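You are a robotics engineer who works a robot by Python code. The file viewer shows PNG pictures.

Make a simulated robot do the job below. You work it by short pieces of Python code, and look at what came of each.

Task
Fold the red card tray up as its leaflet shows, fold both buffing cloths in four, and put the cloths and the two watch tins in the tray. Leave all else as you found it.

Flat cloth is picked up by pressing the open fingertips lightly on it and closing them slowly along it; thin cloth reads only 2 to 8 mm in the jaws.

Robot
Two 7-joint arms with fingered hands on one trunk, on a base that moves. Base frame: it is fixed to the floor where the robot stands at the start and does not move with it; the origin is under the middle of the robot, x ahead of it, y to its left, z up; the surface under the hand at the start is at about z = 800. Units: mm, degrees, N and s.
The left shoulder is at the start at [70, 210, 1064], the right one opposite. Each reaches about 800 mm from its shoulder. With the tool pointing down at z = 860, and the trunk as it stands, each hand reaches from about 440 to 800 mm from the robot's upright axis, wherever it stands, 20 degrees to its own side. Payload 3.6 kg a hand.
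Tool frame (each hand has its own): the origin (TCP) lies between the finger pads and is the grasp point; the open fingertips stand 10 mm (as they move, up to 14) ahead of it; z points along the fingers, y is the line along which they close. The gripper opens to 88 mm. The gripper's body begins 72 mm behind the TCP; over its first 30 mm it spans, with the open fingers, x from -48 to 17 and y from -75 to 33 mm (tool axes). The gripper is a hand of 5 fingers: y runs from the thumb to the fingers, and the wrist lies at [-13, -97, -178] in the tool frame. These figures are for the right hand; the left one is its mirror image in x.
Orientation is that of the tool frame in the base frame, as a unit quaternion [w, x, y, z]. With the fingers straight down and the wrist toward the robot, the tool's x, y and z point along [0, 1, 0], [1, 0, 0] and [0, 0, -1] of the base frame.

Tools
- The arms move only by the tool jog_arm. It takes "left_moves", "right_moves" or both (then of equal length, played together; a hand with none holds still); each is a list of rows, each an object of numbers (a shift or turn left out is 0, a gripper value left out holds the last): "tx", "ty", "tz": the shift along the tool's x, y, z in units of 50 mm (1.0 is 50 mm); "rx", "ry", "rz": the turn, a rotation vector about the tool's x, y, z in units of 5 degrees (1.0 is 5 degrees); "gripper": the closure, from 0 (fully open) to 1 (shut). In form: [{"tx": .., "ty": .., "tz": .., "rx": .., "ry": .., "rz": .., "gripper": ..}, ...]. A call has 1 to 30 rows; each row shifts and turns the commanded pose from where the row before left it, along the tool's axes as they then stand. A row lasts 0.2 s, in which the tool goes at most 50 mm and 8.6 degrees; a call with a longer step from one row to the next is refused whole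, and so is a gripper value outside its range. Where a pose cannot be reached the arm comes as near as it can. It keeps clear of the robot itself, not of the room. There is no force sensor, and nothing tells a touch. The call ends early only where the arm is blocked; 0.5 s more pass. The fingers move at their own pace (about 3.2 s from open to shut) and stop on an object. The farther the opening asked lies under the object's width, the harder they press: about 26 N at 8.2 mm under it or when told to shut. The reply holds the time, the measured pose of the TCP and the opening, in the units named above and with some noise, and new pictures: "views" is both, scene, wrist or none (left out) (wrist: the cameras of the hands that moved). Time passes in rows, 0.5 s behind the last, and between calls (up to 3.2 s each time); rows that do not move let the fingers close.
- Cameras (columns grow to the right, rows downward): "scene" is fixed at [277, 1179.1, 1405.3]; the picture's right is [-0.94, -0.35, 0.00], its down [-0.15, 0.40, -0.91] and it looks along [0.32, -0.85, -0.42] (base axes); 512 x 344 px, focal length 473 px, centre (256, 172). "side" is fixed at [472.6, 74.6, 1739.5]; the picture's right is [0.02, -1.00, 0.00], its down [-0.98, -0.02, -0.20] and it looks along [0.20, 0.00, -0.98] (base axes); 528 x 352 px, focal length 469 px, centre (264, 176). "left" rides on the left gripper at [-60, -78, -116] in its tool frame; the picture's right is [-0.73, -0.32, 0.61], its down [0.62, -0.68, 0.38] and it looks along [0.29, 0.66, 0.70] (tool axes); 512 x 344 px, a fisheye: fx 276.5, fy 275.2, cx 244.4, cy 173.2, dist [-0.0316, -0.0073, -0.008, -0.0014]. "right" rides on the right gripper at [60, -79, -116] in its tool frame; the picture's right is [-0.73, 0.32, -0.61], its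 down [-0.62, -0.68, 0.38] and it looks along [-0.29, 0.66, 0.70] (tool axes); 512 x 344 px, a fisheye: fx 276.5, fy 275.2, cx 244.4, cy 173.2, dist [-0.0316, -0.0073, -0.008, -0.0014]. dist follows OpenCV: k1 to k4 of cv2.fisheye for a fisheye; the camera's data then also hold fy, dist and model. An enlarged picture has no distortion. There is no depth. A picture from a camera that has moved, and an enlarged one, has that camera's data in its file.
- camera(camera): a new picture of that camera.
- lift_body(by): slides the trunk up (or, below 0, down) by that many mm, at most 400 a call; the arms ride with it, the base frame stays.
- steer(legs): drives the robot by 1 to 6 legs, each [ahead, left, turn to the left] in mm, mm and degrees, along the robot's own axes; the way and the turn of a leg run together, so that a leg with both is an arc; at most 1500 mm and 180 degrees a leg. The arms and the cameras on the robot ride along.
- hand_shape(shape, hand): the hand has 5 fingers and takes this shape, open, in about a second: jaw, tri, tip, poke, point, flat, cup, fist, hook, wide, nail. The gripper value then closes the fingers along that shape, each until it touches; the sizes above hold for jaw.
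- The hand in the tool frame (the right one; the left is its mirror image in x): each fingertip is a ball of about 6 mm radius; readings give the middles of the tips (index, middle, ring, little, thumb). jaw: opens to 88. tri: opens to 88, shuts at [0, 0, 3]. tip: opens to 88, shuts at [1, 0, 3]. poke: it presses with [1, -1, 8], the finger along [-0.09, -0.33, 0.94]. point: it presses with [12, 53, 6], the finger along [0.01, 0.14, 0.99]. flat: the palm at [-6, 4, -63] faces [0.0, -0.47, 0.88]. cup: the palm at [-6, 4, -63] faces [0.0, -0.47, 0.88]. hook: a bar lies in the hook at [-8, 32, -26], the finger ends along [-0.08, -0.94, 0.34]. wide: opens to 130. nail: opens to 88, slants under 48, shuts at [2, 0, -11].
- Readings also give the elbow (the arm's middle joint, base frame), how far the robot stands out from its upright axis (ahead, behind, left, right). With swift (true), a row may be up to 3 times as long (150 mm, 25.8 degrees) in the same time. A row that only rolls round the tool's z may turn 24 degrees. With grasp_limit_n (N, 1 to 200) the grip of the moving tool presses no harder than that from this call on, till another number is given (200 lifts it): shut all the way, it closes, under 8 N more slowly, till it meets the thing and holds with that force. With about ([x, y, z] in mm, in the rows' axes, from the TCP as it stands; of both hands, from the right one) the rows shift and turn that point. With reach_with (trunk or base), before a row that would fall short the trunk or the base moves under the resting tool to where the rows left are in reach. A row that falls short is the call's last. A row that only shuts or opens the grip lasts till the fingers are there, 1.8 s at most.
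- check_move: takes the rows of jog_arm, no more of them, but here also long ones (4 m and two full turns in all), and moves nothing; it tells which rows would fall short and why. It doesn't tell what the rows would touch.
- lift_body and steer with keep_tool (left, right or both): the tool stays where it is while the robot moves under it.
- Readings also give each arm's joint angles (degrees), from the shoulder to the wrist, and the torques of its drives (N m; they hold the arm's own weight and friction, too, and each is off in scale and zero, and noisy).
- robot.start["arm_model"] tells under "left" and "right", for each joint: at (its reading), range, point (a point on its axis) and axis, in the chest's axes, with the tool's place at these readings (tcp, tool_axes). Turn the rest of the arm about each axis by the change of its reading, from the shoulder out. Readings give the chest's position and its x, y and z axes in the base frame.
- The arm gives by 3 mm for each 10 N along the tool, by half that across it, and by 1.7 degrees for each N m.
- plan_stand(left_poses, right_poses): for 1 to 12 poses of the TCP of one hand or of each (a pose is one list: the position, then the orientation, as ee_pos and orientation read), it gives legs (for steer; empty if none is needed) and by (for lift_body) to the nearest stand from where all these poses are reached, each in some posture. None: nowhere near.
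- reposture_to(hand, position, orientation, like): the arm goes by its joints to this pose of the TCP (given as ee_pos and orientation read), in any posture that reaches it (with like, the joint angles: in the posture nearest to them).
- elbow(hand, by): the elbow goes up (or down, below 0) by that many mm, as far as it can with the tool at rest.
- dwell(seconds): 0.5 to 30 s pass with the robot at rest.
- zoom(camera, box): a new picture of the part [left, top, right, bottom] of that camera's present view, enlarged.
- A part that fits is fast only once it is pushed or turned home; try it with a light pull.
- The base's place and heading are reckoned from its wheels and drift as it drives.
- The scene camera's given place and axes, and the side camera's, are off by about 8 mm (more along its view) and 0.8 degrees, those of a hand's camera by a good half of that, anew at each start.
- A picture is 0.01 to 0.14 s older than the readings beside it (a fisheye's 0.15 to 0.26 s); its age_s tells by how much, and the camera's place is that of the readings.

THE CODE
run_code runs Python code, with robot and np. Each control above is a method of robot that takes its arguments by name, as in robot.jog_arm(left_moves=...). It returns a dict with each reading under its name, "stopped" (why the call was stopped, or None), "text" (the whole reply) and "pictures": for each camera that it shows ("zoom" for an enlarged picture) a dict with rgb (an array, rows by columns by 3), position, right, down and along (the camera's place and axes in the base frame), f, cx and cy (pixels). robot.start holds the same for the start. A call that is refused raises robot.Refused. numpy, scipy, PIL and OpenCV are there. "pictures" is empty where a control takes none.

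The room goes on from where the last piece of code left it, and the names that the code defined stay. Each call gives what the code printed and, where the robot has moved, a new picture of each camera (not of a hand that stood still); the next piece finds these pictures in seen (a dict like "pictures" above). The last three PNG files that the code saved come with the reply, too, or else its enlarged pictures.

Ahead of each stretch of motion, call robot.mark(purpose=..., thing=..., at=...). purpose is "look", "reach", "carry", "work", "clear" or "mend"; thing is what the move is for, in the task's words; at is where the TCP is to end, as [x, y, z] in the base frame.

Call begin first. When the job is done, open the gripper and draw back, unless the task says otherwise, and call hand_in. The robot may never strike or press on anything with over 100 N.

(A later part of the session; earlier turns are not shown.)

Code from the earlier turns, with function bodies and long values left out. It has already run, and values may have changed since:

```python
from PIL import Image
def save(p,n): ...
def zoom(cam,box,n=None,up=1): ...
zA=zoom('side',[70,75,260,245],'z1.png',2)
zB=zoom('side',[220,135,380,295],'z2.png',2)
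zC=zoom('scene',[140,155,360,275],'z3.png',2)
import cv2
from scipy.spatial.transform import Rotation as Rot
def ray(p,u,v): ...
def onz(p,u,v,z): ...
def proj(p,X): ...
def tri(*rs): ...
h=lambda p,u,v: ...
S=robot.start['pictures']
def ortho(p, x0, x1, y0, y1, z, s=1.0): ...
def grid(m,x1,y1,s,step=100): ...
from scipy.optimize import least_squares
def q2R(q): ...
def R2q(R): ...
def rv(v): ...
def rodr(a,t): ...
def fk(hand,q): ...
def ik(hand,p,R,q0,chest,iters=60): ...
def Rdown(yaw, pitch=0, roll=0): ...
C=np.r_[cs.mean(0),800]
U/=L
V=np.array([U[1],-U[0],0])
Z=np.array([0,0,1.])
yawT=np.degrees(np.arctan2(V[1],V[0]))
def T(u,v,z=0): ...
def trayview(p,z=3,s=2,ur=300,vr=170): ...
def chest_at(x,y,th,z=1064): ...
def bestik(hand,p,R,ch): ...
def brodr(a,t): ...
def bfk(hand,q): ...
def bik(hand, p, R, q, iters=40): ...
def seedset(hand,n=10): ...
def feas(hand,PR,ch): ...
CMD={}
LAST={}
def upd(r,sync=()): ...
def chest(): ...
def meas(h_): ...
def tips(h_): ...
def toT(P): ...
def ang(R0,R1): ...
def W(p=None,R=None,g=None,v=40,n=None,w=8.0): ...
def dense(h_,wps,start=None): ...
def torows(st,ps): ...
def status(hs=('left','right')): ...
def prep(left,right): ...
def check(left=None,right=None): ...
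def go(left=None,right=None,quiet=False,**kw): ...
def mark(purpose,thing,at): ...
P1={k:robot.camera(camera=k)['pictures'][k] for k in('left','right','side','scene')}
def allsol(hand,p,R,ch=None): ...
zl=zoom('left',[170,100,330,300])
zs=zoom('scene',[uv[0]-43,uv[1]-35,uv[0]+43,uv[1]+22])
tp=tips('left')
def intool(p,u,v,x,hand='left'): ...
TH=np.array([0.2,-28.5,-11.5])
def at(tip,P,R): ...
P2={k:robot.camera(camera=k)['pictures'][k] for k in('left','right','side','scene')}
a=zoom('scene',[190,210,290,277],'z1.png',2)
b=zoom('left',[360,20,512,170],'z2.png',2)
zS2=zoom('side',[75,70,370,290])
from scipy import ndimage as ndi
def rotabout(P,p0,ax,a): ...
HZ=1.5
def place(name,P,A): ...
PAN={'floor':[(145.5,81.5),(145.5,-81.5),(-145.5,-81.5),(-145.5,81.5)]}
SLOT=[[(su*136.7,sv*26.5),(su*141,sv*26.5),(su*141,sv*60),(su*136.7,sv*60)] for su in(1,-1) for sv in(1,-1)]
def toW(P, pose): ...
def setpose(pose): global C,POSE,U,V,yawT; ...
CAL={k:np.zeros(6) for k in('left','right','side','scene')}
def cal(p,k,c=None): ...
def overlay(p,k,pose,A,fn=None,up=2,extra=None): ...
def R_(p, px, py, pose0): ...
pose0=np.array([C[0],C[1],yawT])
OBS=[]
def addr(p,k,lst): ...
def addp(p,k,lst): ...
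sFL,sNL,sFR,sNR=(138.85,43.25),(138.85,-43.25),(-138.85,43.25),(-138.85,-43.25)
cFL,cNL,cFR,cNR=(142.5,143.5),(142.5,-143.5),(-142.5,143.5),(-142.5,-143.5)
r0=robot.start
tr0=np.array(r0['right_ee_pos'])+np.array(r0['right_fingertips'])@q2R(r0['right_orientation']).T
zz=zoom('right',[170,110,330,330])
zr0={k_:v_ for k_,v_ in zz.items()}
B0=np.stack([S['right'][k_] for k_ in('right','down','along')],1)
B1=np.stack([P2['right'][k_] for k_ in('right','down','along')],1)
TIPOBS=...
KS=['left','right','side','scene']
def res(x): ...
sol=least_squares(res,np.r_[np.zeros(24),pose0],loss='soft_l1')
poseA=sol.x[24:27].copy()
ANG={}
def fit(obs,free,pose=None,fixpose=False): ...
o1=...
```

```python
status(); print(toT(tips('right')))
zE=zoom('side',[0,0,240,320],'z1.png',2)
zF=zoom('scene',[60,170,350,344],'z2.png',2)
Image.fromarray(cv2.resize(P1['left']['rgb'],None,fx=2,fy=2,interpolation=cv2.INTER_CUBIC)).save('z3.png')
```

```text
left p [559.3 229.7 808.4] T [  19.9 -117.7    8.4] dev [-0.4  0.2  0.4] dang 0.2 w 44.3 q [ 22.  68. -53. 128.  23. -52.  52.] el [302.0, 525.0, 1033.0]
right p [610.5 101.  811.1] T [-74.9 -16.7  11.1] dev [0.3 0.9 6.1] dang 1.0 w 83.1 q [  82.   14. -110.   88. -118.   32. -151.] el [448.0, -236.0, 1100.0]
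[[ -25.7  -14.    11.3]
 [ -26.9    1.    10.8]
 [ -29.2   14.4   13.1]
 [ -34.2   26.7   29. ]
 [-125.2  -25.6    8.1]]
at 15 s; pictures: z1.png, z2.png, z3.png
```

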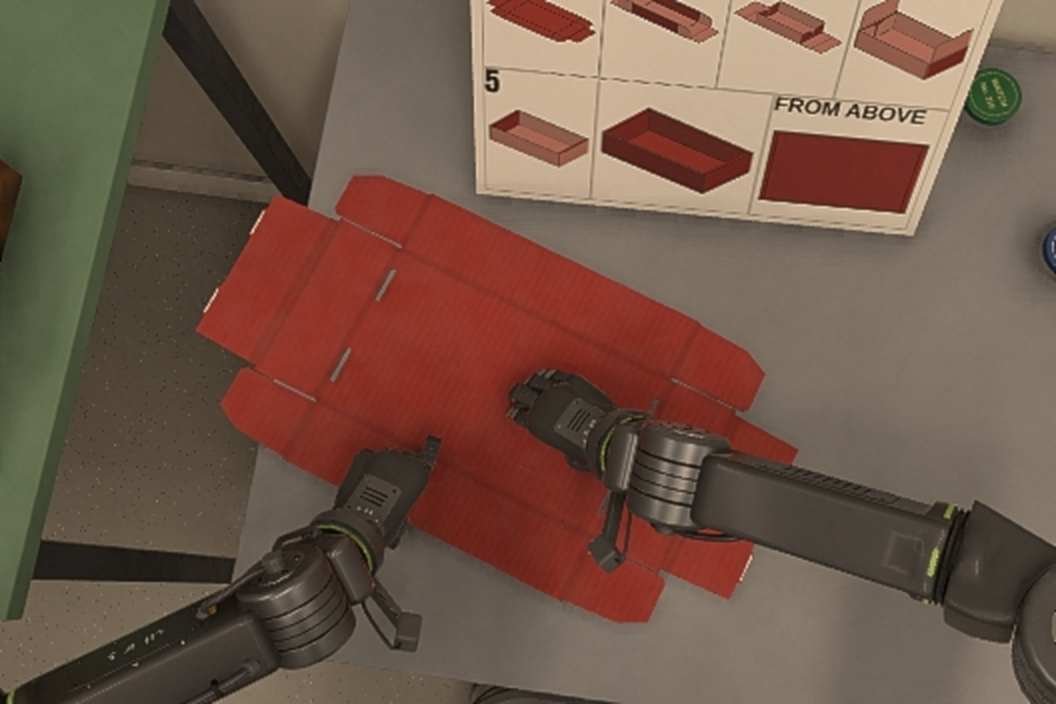

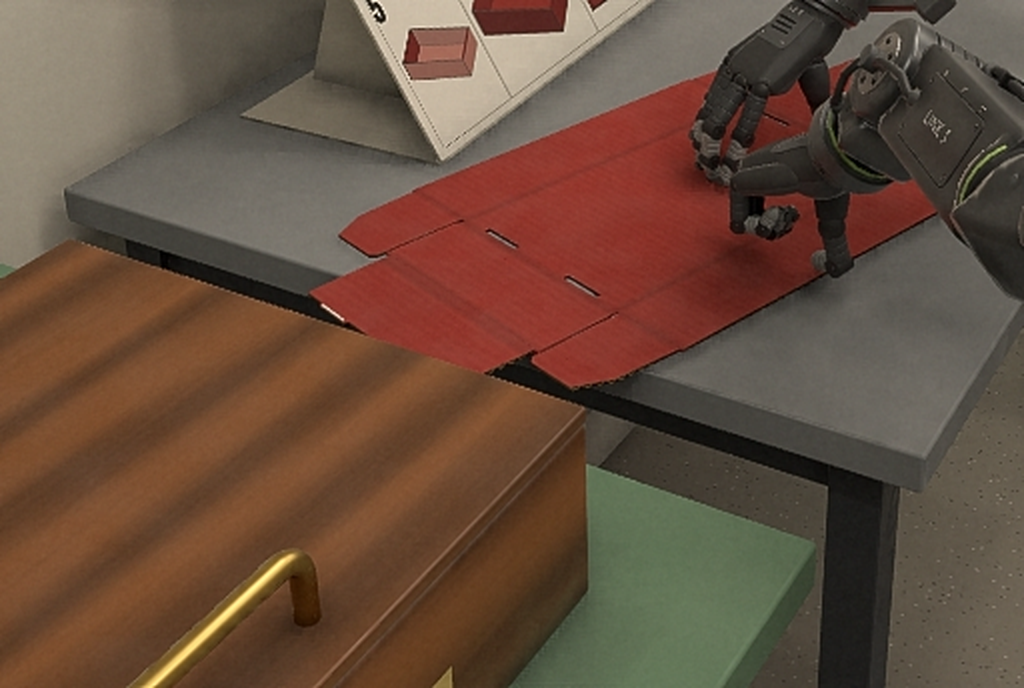

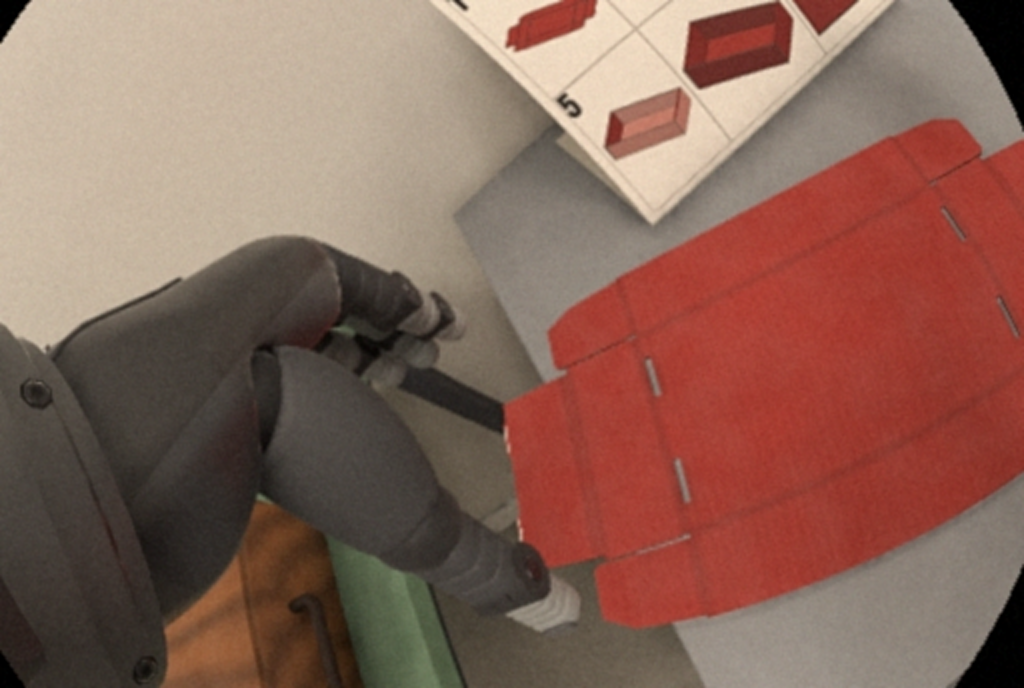

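```python
cE,cF=cal(zE,'side'),cal(zF,'scene')
print('bench corner',tri(h(cE,6,617),h(cF,813,541)))
for px in [(136,100),(67,388),(163,0)]: print('bench edge',onz(cE,px[0]/2,px[1]/2,775))
print('case bottom corner',onz(cF,588/2,592/2,775))
cb=onz(cF,588/2,592/2,775); o,d=h(cF,583,408); t=(cb[:2]-o[:2])@d[:2]/(d[:2]@d[:2]); print('case top',o+t*d, 'far', onz(cF,73/2,241/2,(o+t*d)[2]))
TE=[onz(cE,px[0]/2,px[1]/2,800) for px in[(348,20),(312,185),(257,455),(234,575)]]; print(np.array(TE))
print(onz(cF,925/2,457/2,800),onz(cF,66/2,191/2,800))
c1=cal(P1['side'],'side'); TF=[onz(c1,*px,800) for px in[(102,293),(240,310),(400,334)]]; print(np.array(TF))
print('leaflet',onz(cE,477/2,194/2,802),onz(cE,914/2,236/2,802))
```

```text
bench corner (array([441.4, 555.9, 858.5]), array([0.7, 0.7]))
bench edge [951.8 539.3 775. ]
bench edge [653.6 572.2 775. ]
bench edge [1063.8  523.8  775. ]
case bottom corner [566.9 543.6 775. ]
case top [567.2 543.7 894.5] far [915.5 504.2 894.5]
[[1031.3  324.5  800. ]
 [ 855.1  347.   800. ]
 [ 590.9  377.1  800. ]
 [ 482.1  388.2  800. ]]
[420.4 396.9 800. ] [1089.3  322.2  800. ]
[[ 421.3  391.   800. ]
 [ 396.4  120.9  800. ]
 [ 360.1 -187.3  800. ]]
leaflet [849.2 186.5 802. ] [ 817.6 -233.4  802. ]
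at 15 s; pictures: none, as the robot has not moved
```

```python
cb=onz(cF,588/2,592/2,858.5); o,d=h(cF,583,408); t=(cb[:2]-o[:2])@d[:2]/(d[:2]@d[:2]); print('case top',o+t*d, 'far', onz(cF,73/2,241/2,(o+t*d)[2]))
print('bench edge',[onz(cE,px[0]/2,px[1]/2,858.5) for px in [(136,100),(67,388)]])
K=np.array([421,395,800.]); TY=-6.4; E2=np.array([np.cos(np.radians(TY)),np.sin(np.radians(TY)),0]); E1=np.array([E2[1],-E2[0],0])
def AB(a,b,z=0): return K+a*E1+b*E2+z*Z
def toAB(P): P=np.array(P)-K; return np.stack([P@E1,P@E2,P@Z],-1)
print('base',toAB([114.2,57.6,0]))
for b0,ab,cz in[(180,170,1152),(200,170,1152),(200,220,1152),(200,130,1152),(200,170,1220)]:
    Tt=lambda u,v,z:AB(125-u,b0+v,z); ch=chest_at(*AB(ab,-272)[:2],TY,cz)
    Lp=[(Tt(150,-115,-5),Rdown(TY-25,22)),(Tt(110,-30,45),Rdown(TY-10,0)),(Tt(138,115,-15),Rdown(TY,-10)),(Tt(120,30,45),Rdown(TY,0)),(Tt(210,-100,30),Rdown(TY-30,0)),(Tt(200,0,100),Rdown(TY-90)),(Tt(140,0,30),Rdown(TY-90)),(Tt(0,0,10),Rdown(TY-85))]
    Rp=[(Tt(0,-12,10),Rdown(TY+80)),(Tt(-140,0,30),Rdown(TY+90)),(Tt(-300,0,10),Rdown(TY+90,20)),(Tt(-200,-100,30),Rdown(TY+30)),(T(-75,-16,10),Rdown(55))]
    print(b0,ab,cz,feas('left',Lp,ch)[0].round(),feas('right',Rp,ch)[0].round())
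```

```text
case top [527.7 627.7 962. ] far [829.5 593.5 962. ]
bench edge [array([910.4, 499.3, 858.5]), array([638. , 529.3, 858.5])]
base [ 369.5 -267.3 -800. ]
180 170 1152 [ 6. 10. 26. 13.  6. 23. 34. 37.] [29. 27. 17.  1. 25.]
200 170 1152 [ 8. 14. 28. 14.  9. 22. 33. 38.] [28. 26. 16.  5. 25.]
200 220 1152 [12. 14. 32. 18. 14. 17. 28. 40.] [30. 28. 19.  6. 25.]
200 130 1152 [ 7. 12. 25. 15.  7. 26. 36. 37.] [28. 24. 12.  5. 25.]
200 170 1220 [21. 17. 31. 15. 18. 27. 37. 38.] [29. 26. 15. 14. 26.]
at 15 s; pictures: none, as the robot has not moved
```

```python
mark('reach','red card tray',T(-5,-12,10))
r=upd(robot.lift_body(by=65),('left','right'))
r=upd(robot.steer(legs=[[-5,180,0]]),('left','right')); print(r['stopped'],r['robot x, y, heading'],r['chest position']); status()
RH=Rdown(yawT+82,0.3)
go(right=[W(T(-5,-12,30),RH,n=4),W(T(-5,-12,12),n=2),W(T(-5,-12,5),n=1)])
print(toT(tips('right')))
P3={k:robot.camera(camera=k)['pictures'][k] for k in('left','right','side')}
overlay(P3['left'],'left',POSE,ANG,'z1.png',2,tips('right'));overlay(P3['right'],'right',POSE,ANG,'z2.png',2,tips('right'));
```

```text
None [123.7, 240.1, -6.6] [127.3, 241.1, 1216.6]
left p [575.6 409.6 872.8] T [ 189.7 -179.2   72.8] dev [0. 0. 0.] dang 0.0 w 44.3 q [ 24.  68. -55. 129.  23. -52.  53.] el [320.0, 705.0, 1100.0]
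right p [625.  279.4 870.7] T [ 92.8 -79.3  70.7] dev [0. 0. 0.] dang 0.0 w 85.9 q [  82.   13. -111.   88. -117.   31. -150.] el [463.0, -56.0, 1165.0]
right p [644.8 161.7 810.6] T [ -5.4 -11.4  10.6] dev [ 0.4 -0.6  5.6] dang 1.1 w 84.6 q [  93.   12. -144.   82. -156.   -2. -101.] el [466.0, -62.0, 1211.0]
[[ 43.9 -10.   10.3]
 [ 43.4   4.8  10.3]
 [ 41.2  18.5  12. ]
 [ 36.7  31.   27.9]
 [-56.5 -18.7   8. ]]
at 21 s; pictures: scene, right, left, side, z1.png, z2.png
```

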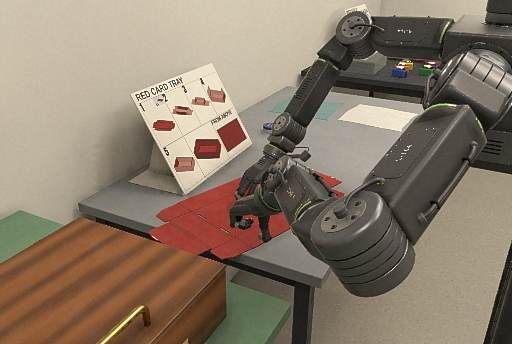

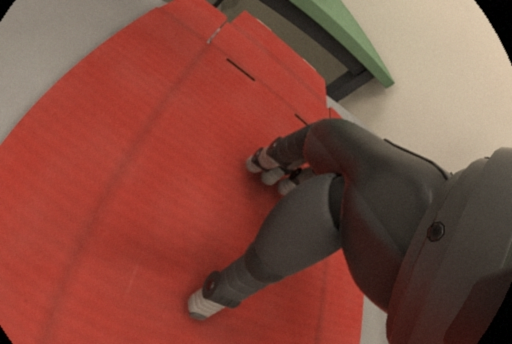

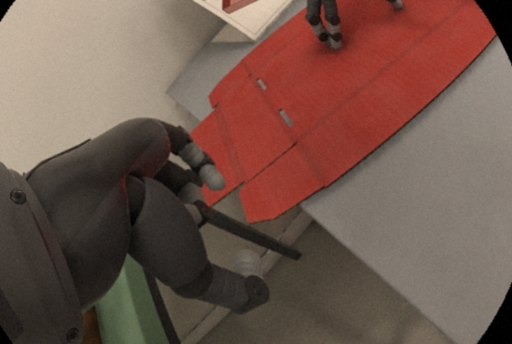

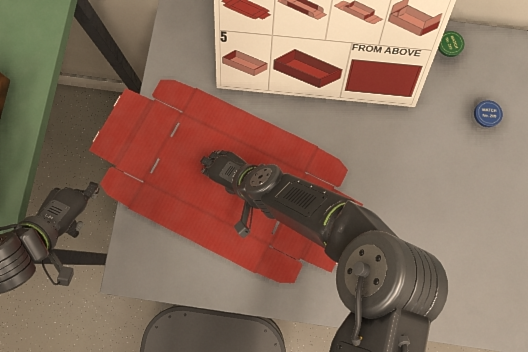

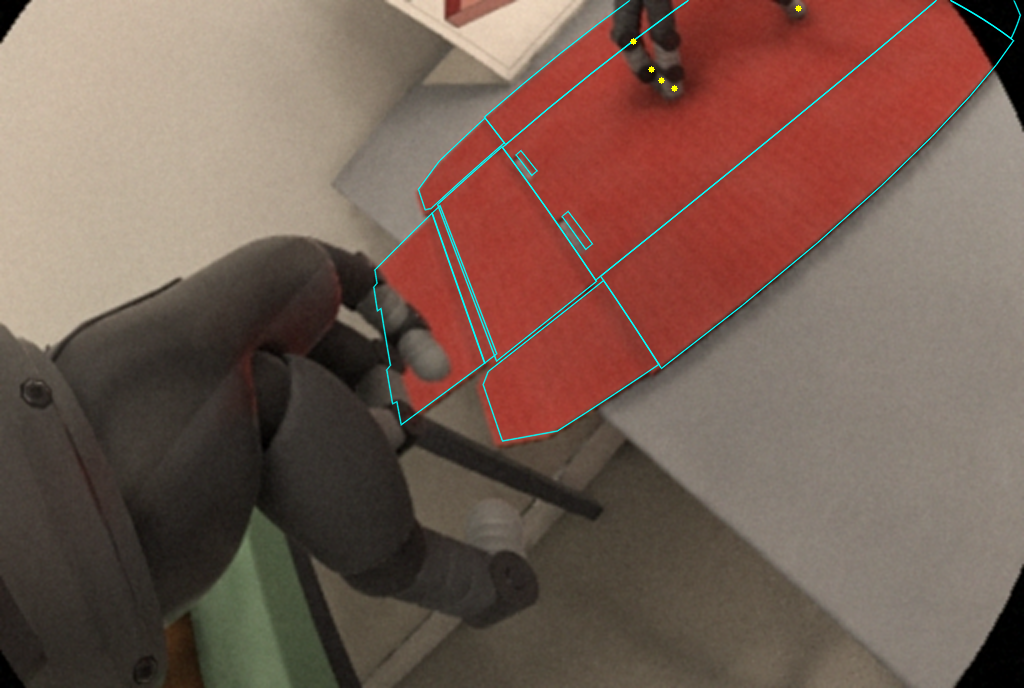

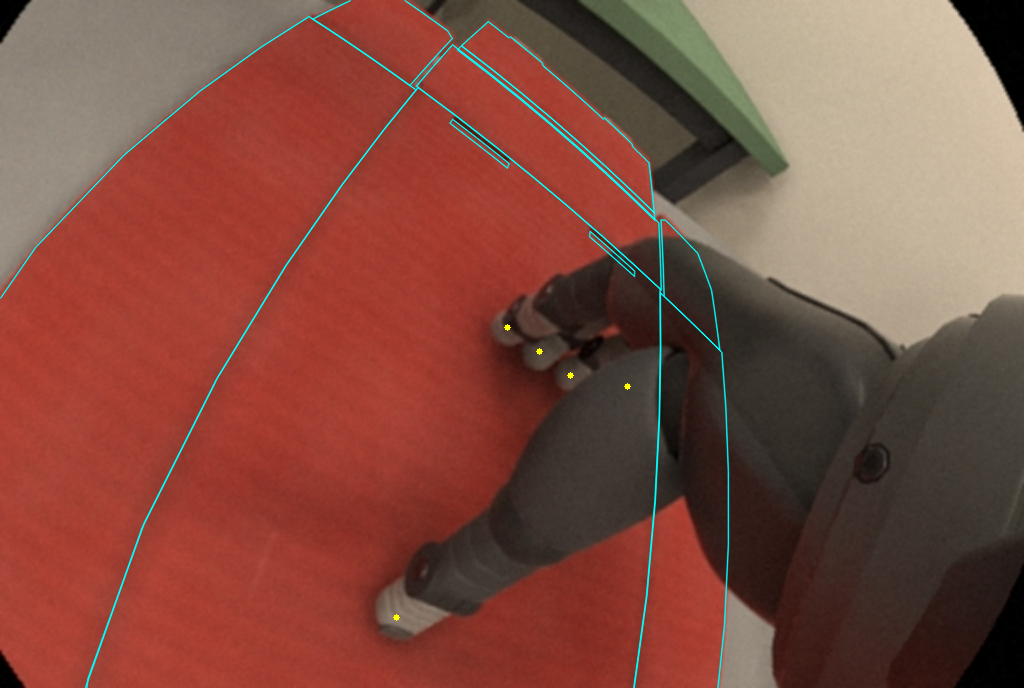

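```python
poseB=np.r_[AB(124,200)[:2],TY]
def dragpath(h_,p0,p1,n):
    pc,Rc,_=CMD[h_]; out=[]
    for i in range(1,n+1):
        t=i/n; t=t*t*(3-2*t)*0.5+t*0.5; pz=p0+(p1-p0)*t; Rz=rv([0,0,pz[2]-p0[2]])
        out.append(W(np.r_[pz[:2],800]+Rz@(pc-np.r_[p0[:2],800]),Rz@Rc))
    return out
dp=dragpath('right',POSE,poseB,10)
check(right=dp)
allsol('right',dp[-1]['p'],dp[-1]['R'])
```

```text
10 rows; every row is in reach
right fingertips at the last pose, as now bent (base frame): [[601.0, 294.0, 804.0], [615.0, 291.0, 804.0], [628.0, 288.0, 806.0], [640.0, 282.0, 822.0], [581.0, 196.0, 804.0]]
   [  94.    0. -146.   81. -158.   -8. -104.] mg 1 [ 475.    1. 1212.]
   [-65. 146.  35. 120. -84.   4. 168.] mg -218 [ 396. -164. 1307.]
   [  94.    0. -146.   81. -158.   -8. -104.] mg 1 [ 475.    1. 1212.]
   [  47.   17.  -71.   81. -113.   53.  150.] mg 22 [ 385.  -66. 1018.]
   [  47.   17.  -72.   81. -113.   53.  150.] mg 22 [ 386.  -67. 1019.]
   [ 62. -21. 110.   3. 102.  60.  96.] mg -125 [ 431.   77. 1068.]
   [  48.   17.  -73.   81. -112.   52.  151.] mg 21 [ 388.  -68. 1022.]
   [ 54.  18. -82.  81.  73. -46. -27.] mg 35 [ 403.  -76. 1044.]
   [ 51.  18. -78.  81.  71. -49. -28.] mg 32 [ 396.  -73. 1033.]
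   [  94.    0. -146.   81. -158.   -8. -104.] mg 1 [ 475.    1. 1212.]
at 21 s; pictures: scene, side
```

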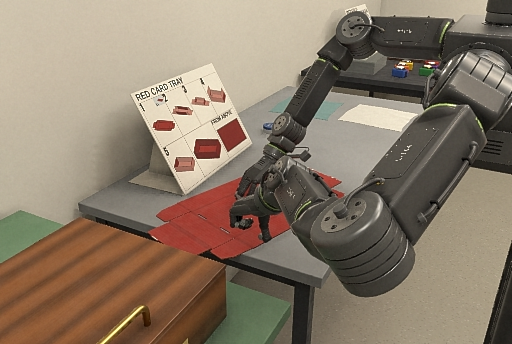

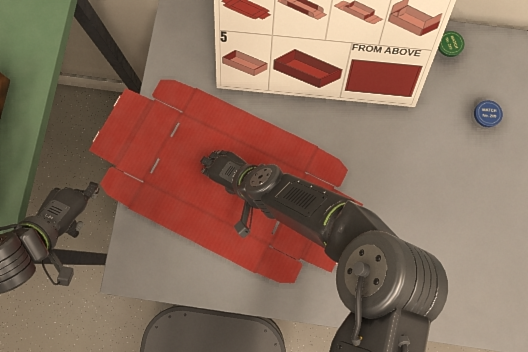

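```python
RL=Rdown(TY-22,25)
pth=AB(124-140,200-162,25)
mark('carry','red card tray',dp[-1]['p'])
go(right=dp,left=[W(at(TH,pth,RL),RL,n=10)])
def snap():
    global PP
    PP={k:robot.camera(camera=k)['pictures'][k] for k in('left','right','side','scene')}; return PP
snap()
overlay(PP['left'],'left',poseB,ANG,'z1.png',2,tips('left'));overlay(PP['side'],'side',poseB,ANG,'z2.png',2);
```

```text
left p [486.8 389.6 827. ] T [ 134.  -251.2   27. ] dev [-0.6 -2.3  0.4] dang 0.2 w 44.3 q [-12.  68. -48. 131. -44. -37.  90.] el [240.0, 715.0, 1081.0]
right p [596.7 243.5 812.1] T [ 48.3 -89.7  12.1] dev [ 3.3 -2.3  7.1] dang 1.6 w 87.1 q [  95.    2. -146.   84. -146.   -7. -116.] el [476.0, -6.0, 1218.0]
at 24 s; pictures: scene, right, left, side, z1.png, z2.png
```

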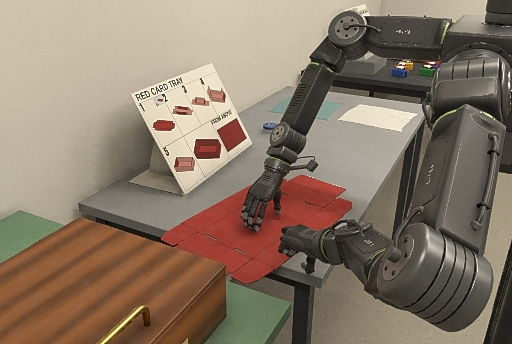

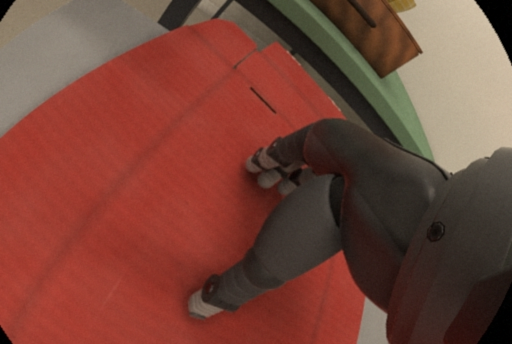

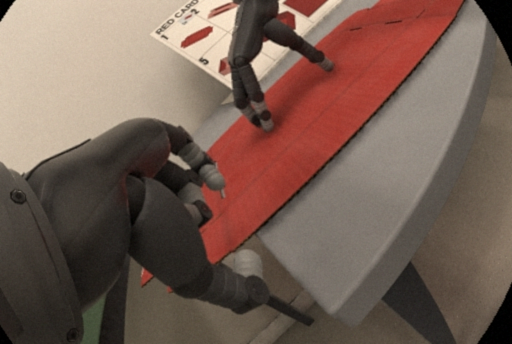

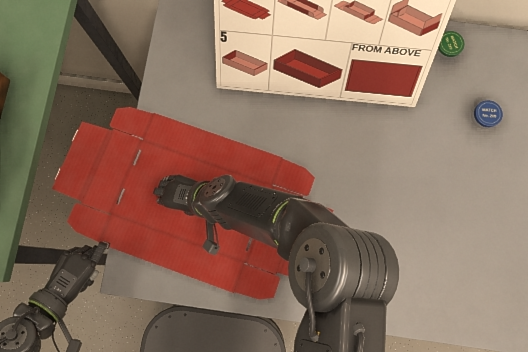

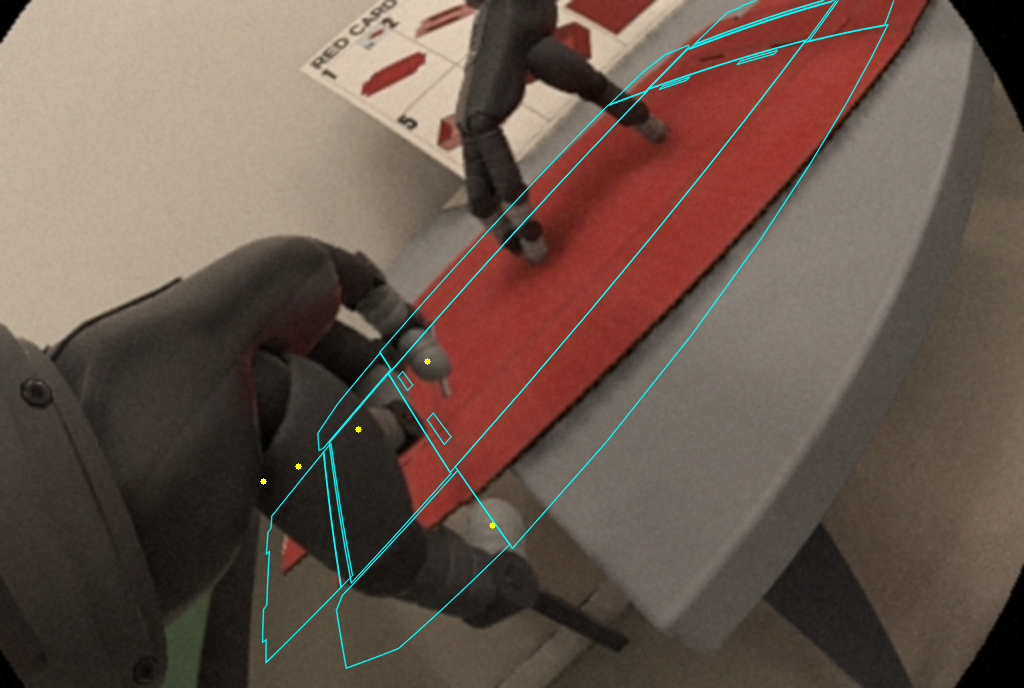

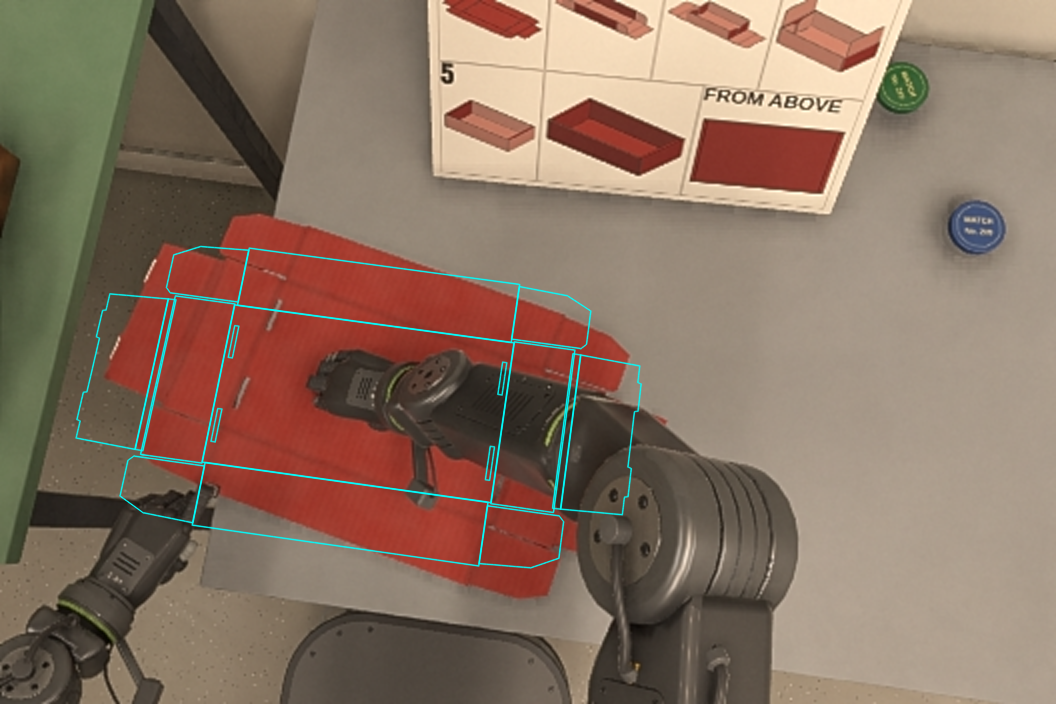

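```python
def redness(p):
    if '_red' not in p:
        a_=cv2.GaussianBlur(p['rgb'].astype(np.float32),(0,0),0.7)
        p['_red']=np.clip(((a_[...,0]-a_[...,1])/(a_[...,0]+a_[...,1]+20)-0.13)/0.2,0,1)
    return p['_red']
def samples(step=8):
    out=[]
    for n_,poly in PAN.items():
        poly=np.array(poly,float)
        for i in range(len(poly)):
            a_,b_=poly[i],poly[(i+1)%len(poly)]; l=np.linalg.norm(b_-a_)
            if l<10: continue
            ts=(np.arange(int(l/step))+.5)/int(l/step)
            for z_ in(0,3): out+=[(n_,np.r_[a_+(b_-a_)*t,z_],np.r_[(b_-a_)/l,0]) for t in ts]
    return out
SM=samples(); SMn=np.array([s_[0] for s_ in SM]); SMp=np.array([s_[1] for s_ in SM]); SMd=np.array([s_[2] for s_ in SM])
def placeall(P,names,A,pose):
    X=np.zeros_like(P)
    for n_ in set(names): m=names==n_; X[m]=place(n_,P[m],A)
    return toW(X,pose)
def modelmask(q,pose,A):
    m=np.zeros(q['rgb'].shape[:2],np.uint8)
    for n_,poly in PAN.items():
        poly=np.array(poly,float); pp=np.vstack([np.linspace(poly[i],poly[(i+1)%len(poly)],6) for i in range(len(poly))])
        for z_ in(0,3):
            X=toW(place(n_,np.c_[pp,np.full(len(pp),z_)],A),pose)
            uvv=np.clip(proj(q,X)-.5,-3000,3000); cv2.fillPoly(m,[(uvv*16).astype(np.int32)],1,8,4)
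    return m
def track(pics,free=(),pose=None,rads=(25,12,6,3,3),posew=1e-2,verbose=True):
    pose=np.array(POSE if pose is None else pose,float); A=dict(ANG); free=list(free)
    Q=[cal(dict(p,_red=redness(p)),k) for p,k in pics]; x=np.r_[pose,[A.get(n_,0) for n_ in free]]; x0=x.copy()
    for rad in rads:
        A.update(zip(free,x[3:])); X=placeall(SMp,SMn,A,x[:3]); X2=placeall(SMp+SMd,SMn,A,x[:3]); M=[]
        for q in Q:
            m=modelmask(q,x[:3],A); H,Wd=m.shape; a_=proj(q,X); t=proj(q,X2)-a_; t/=np.linalg.norm(t,axis=1)[:,None]+1e-9; nn=np.c_[-t[:,1],t[:,0]]
            ok=(a_[:,0]>4)&(a_[:,0]<Wd-4)&(a_[:,1]>4)&(a_[:,1]<H-4)&((X-q['position'])@q['along']>20)
            g=lambda im,P,o=0: ndi.map_coordinates(im,[P[...,1]-.5,P[...,0]-.5],order=o,mode='nearest')
            s1,s2=g(m,a_+nn*1.8),g(m,a_-nn*1.8); ok&=s1!=s2; nn[s1>s2]*=-1
            sc=np.linalg.norm(X-q['position'],axis=1)/q['f']
            for i in np.where(ok)[0]:
                r_=max(rad/sc[i],2.5); ss=np.arange(-r_-2,r_+2,0.5); pr=g(q['_red'],a_[i]+ss[:,None]*nn[i],1)
                j=np.where((pr[:-1]>=.5)&(pr[1:]<.5))[0]
                if len(j)==0: continue
                j=j[np.argmin(np.abs(ss[j]))]; s_=ss[j]+.5*(pr[j]-.5)/(pr[j]-pr[j+1]); M.append((q,i,a_[i]+s_*nn[i],nn[i],sc[i]))
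        G=[(q,)+tuple(np.array([m_[j] for m_ in M if m_[0] is q]) for j in range(1,5)) for q in Q]; G=[g_ for g_ in G if len(g_[1])]
        def f(x):
            A.update(zip(free,x[3:])); X=placeall(SMp,SMn,A,x[:3])
            return np.concatenate([((proj(q,X[i])-t_)*n_).sum(1)*sc for q,i,t_,n_,sc in G]+[(x-x0)[:3]*posew,(x-x0)[3:]*0.01])
        s=least_squares(f,x,loss='cauchy',f_scale=max(rad/4,0.7),diff_step=None); x=s.x
    ANG.update(zip(free,x[3:])); setpose(x[:3])
    if verbose: print('pose',x[:3],'AB',toAB(C)[:2],dict(zip(free,x[3:].round(1).tolist())),'n',[len(g_[1]) for g_ in G],'med res %.2f'%np.median(np.abs(s.fun)))
ANG={}
zS=zoom('side',[30,80,370,320])
track([(zS,'side')],pose=[625,215,-17])
pS=POSE.copy(); print('corners',toAB(toW(np.array([[142.5,-143.5,0],[142.5,143.5,0],[275,75,0],[275,-75,0]]),POSE)))
track([(PP['left'],'left'),(PP['right'],'right')]); print(POSE-pS)
print(toT(tips('right')))
overlay(PP['left'],'left',POSE,ANG,'z1.png',2,tips('left'));overlay(zS,'side',pS,ANG,'z2.png',2);
```

```text
pose [609.5 226.3 -18.1] AB [146.6 206.1] {} n [304] med res 0.76
corners [[ -22.1   94.7    0. ]
 [  36.3  375.6    0. ]
 [-107.4  335.6    0. ]
 [-137.9  188.7    0. ]]
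pose [610.7 232.3 -18.1] AB [140.6 206.7] {} n [108, 99] med res 1.13
[1.2 5.9 0. ]
[[ 55.  -25.   11.9]
 [ 52.1  -9.9   8.8]
 [ 57.8   3.5  14. ]
 [ 55.7  16.4  30.1]
 [-43.8 -13.3   9.3]]
at 24 s; pictures: z1.png, z2.png
```

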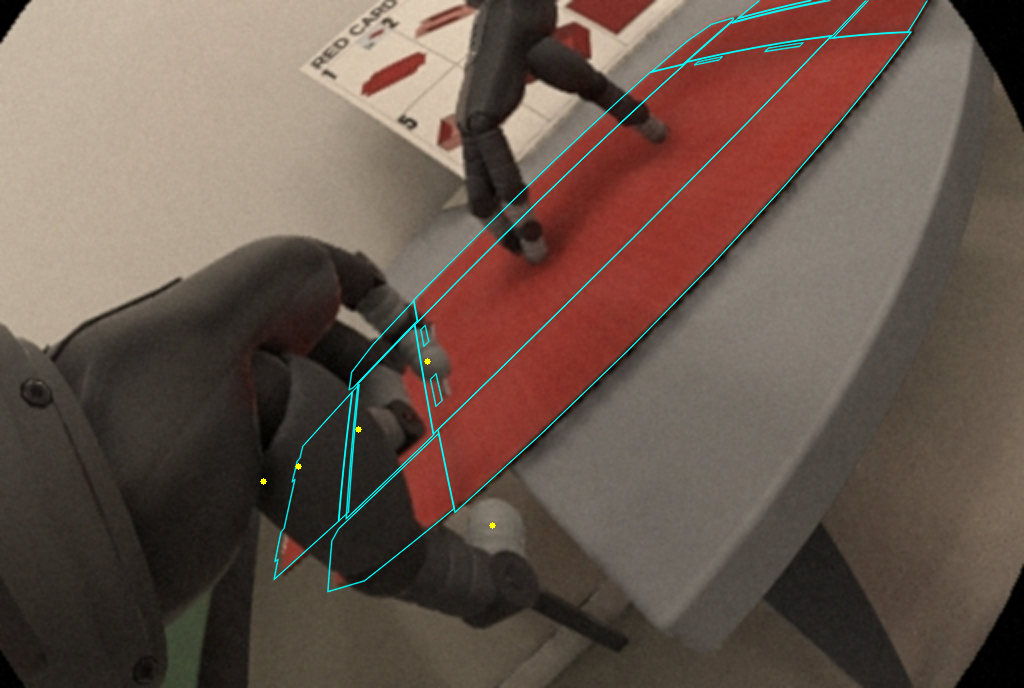

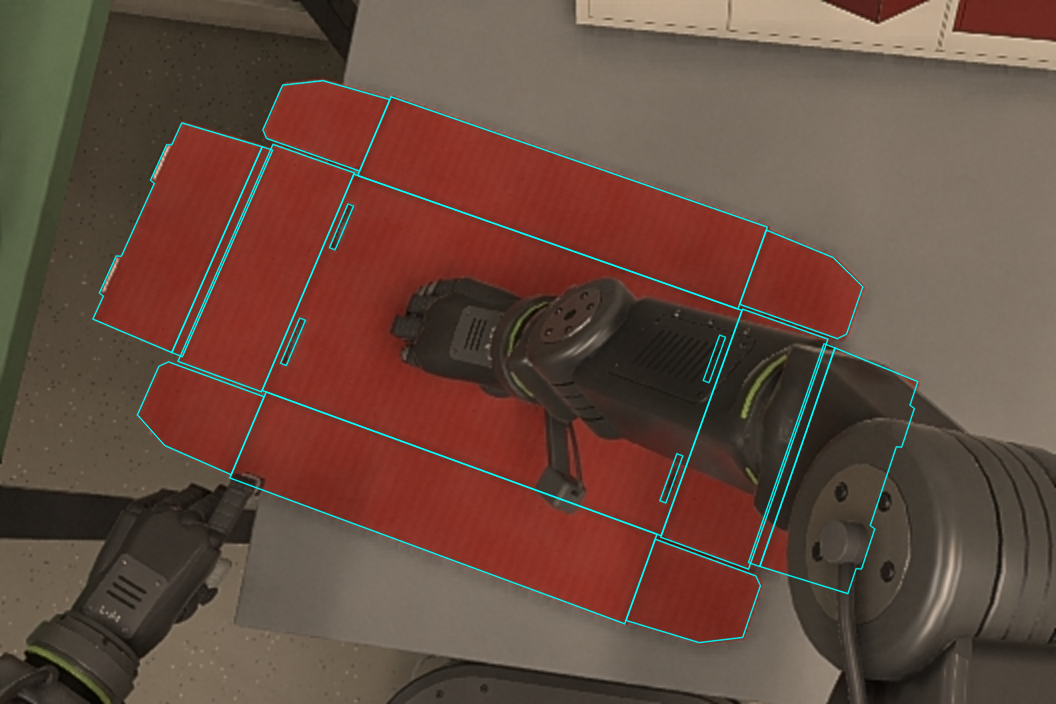

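```python
OFF=np.array([1.0,2.0,0])   # robot frame minus fixed-camera frame (wheel drift)
setpose(pS+OFF)
def wallpt(sv,u,th,rho,off=8.0):
    t=np.radians(th); return T(u,sv*(81.5+rho*np.cos(t)+off*np.sin(t)),1.5+rho*np.sin(t)-off*np.cos(t))
def force(h_,dt):
    cp,cR=chest(); pp,RR,Ps,As=fk(h_,LAST[h_+'_joint angles']); J=np.cross(As,pp-Ps)/1000
    w=np.array([1,1,1,1.5,3,3,3.]); F=np.linalg.lstsq(J*w[:,None],-np.array(dt)*w,rcond=None)[0]; F=cR@F; return np.array([F@U,F@V,F[2]])
RL=Rdown(yawT-10,25)
wps=[W(at(TH,T(138,-162,2),RL),RL,n=2),W(at(TH,T(137,-155,-12),RL),n=1),W(at(TH,T(137,-135,-11),RL),n=2)]
wps+=[W(at(TH,wallpt(-1,137,th,53),RL),n=1) for th in(0,8,16,25)]
check(left=wps)
mark('work','red card tray: near long wall',wps[-1]['p'])
go(left=wps)
print(toT(tips('left')),LAST['left_joint torques'])
snap(); ANG['wN']=25
overlay(PP['left'],'left',POSE,ANG,'z1.png',2,tips('left'));zoom('scene',[160,180,340,300],'z2.png',2);
```

```text
9 rows; every row is in reach
left fingertips at the last pose, as now bent (base frame): [[572.0, 374.0, 840.0], [540.0, 399.0, 854.0], [541.0, 414.0, 859.0], [543.0, 423.0, 863.0], [526.0, 397.0, 818.0]]
left p [553.4 384.3 817.2] T [ 130.4 -102.9   17.2] dev [-0.4 -1.  -1.1] dang 0.4 w 45.3 q [  2.  63. -52. 122. -31. -32.  82.] el [272.0, 698.0, 1057.0]
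[[ 126.1  -82.4   39.4]
 [ 140.5 -120.7   51.9]
 [ 156.2 -124.1   57.2]
 [ 165.  -125.1   61.4]
 [ 136.2 -133.8   13.5]] [7.61, 6.18, 6.56, 5.28, -0.93, 0.48, 0.25]
at 28 s; pictures: scene, right, left, side, z1.png, z2.png
```

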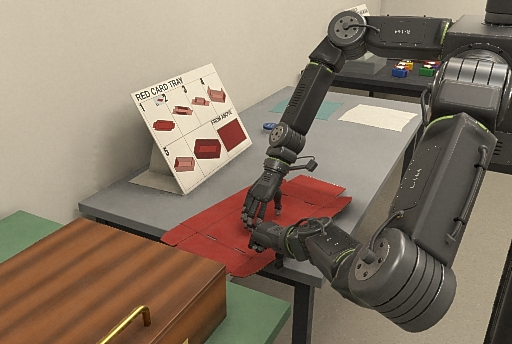

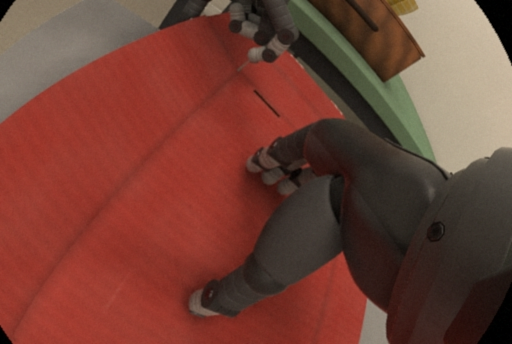

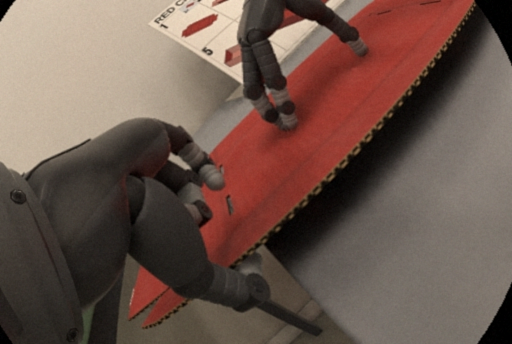

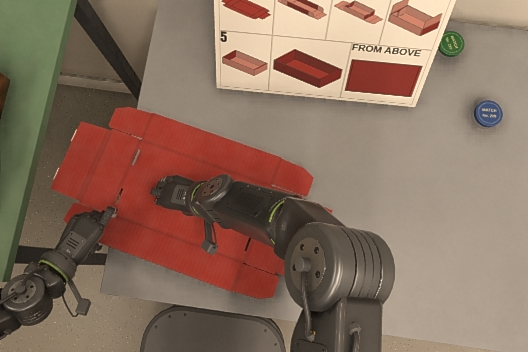

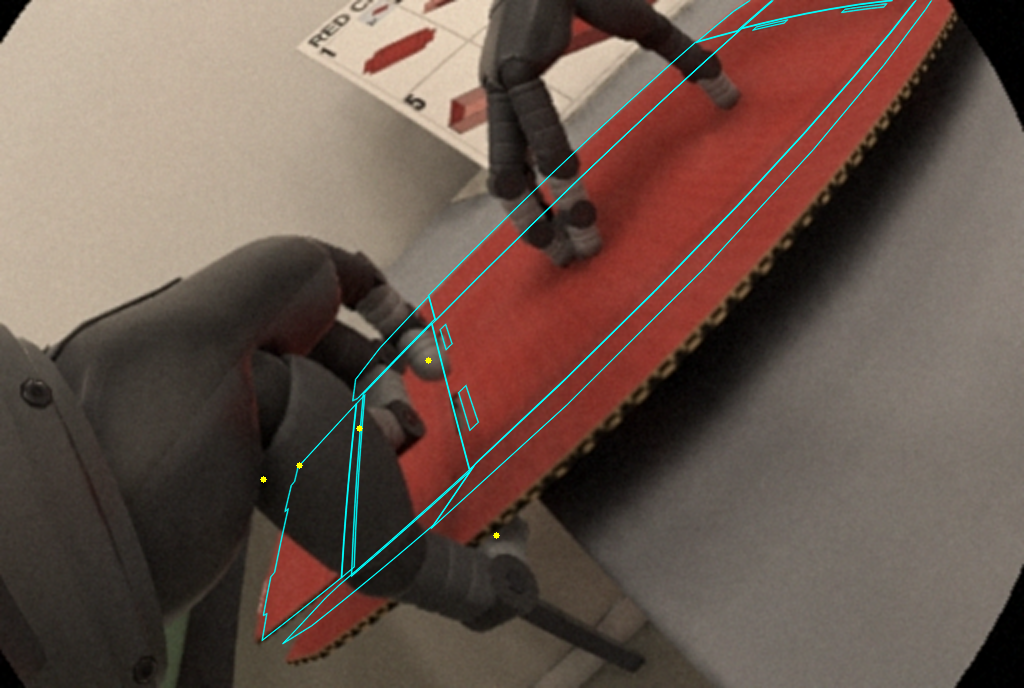

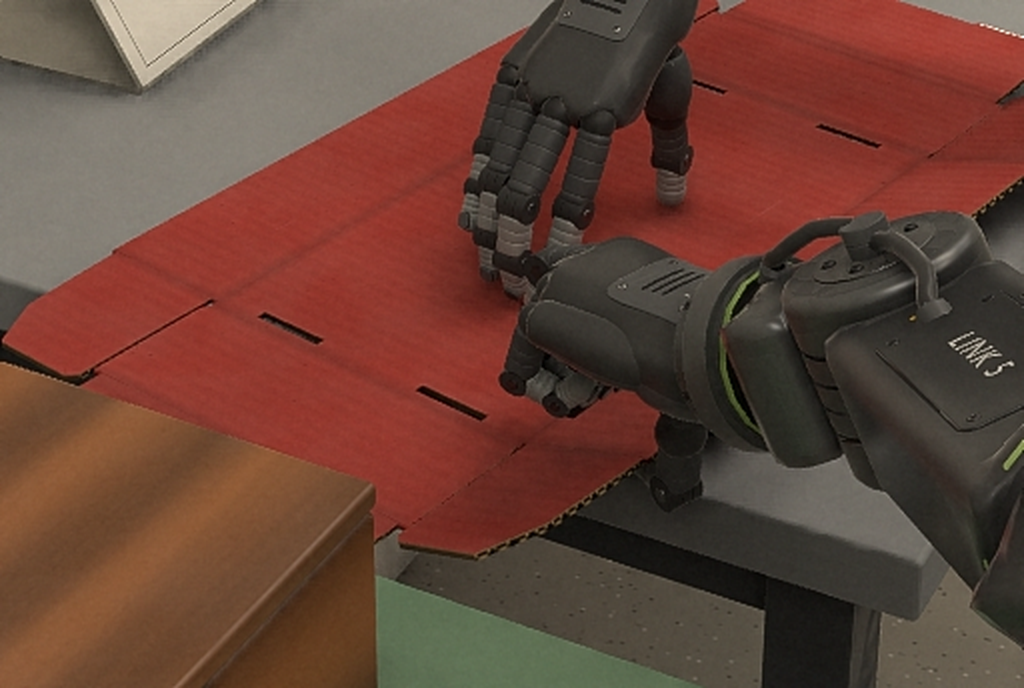

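```python
def sidepose(free=(),box=[30,80,370,320],more=(),**kw):
    global zS
    zS=zoom('side',box); zS['position']=zS['position']+np.r_[OFF[:2],0]
    track([(zS,'side')]+list(more),free,**kw)
def fx(cam,box,fn=None,up=2):
    p=zoom(cam,box,fn,up)
    if cam in('side','scene'): p['position']=p['position']+np.r_[OFF[:2],0]
    return p
ANG['wN']=18
sidepose(['wN'],more=[(PP['left'],'left')])
wps=[]
for th,u_,pit,yw in[(33,130,22,-8),(42,118,19,-5),(51,105,16,-2),(60,95,13,1),(70,90,10,4),(80,90,7,5),(90,90,4,5),(100,90,2,5),(110,90,0,5),(119,90,0,5)]:
    R_l=Rdown(yawT+yw,pit); wps.append(W(at(TH,wallpt(-1,u_,th,50),R_l),R_l,n=1))
rp=CMD['right'][0].copy(); rp[2]=802
check(left=wps,right=[W(rp)])
mark('work','red card tray: near long wall',wps[-1]['p'])
go(left=wps,right=[W(rp)])
print(toT(tips('left')),LAST['left_fingertips'],LAST['left_joint torques'])
snap(); ANG['wN']=110
sidepose(['wN'],more=[(PP['left'],'left'),(PP['right'],'right')])
overlay(zS,'side',POSE,ANG,'z1.png',2,tips('left'));zoom('scene',[160,180,340,300],'z2.png',2);
```

```text
pose [611.4 230.7 -18.4] AB [142.1 207.5] {'wN': 20.3} n [291, 97] med res 1.03
10 rows; every row is in reach
left fingertips at the last pose, as now bent (base frame): [[633.0, 321.0, 849.0], [605.0, 335.0, 878.0], [605.0, 349.0, 885.0], [606.0, 358.0, 890.0], [578.0, 334.0, 849.0]]
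right fingertips at the last pose, as now bent (base frame): [[601.0, 294.0, 801.0], [614.0, 289.0, 800.0], [628.0, 288.0, 803.0], [640.0, 282.0, 819.0], [581.0, 199.0, 801.0]]
left p [604.5 329.  839. ] T [ 91.1 -37.5  39. ] dev [-1.9 -0.6  1.4] dang 0.2 w 44.3 q [ 30.  44. -58. 117.  18. -71.  56.] el [371.0, 620.0, 1020.0]
right p [594.2 245.2 809.5] T [  8.4 -20.8   9.5] dev [ 0.8 -0.6  7.5] dang 0.2 w 79.0 q [  95.   -1. -148.   82. -145.   -8. -114.] el [477.0, 6.0, 1221.0]
[[ 93.   -9.2  50.3]
 [ 97.6 -40.9  78.6]
 [112.2 -45.5  86. ]
 [120.6 -46.8  90.9]
 [ 86.2 -66.3  50.6]] [[-0.5, 28.4, -11.2], [6.8, -2.7, -39.6], [21.7, -6.0, -47.0], [30.2, -6.6, -51.9], [-2.4, -29.1, -11.7]] [11.22, 2.59, 6.17, 2.71, -1.17, 0.95, 0.23]
pose [614.1 218.4 -18. ] AB [154.  211.6] {'wN': 108.0} n [284, 106, 75] med res 0.67
at 36 s; pictures: scene, left, side, z1.png, z2.png
```

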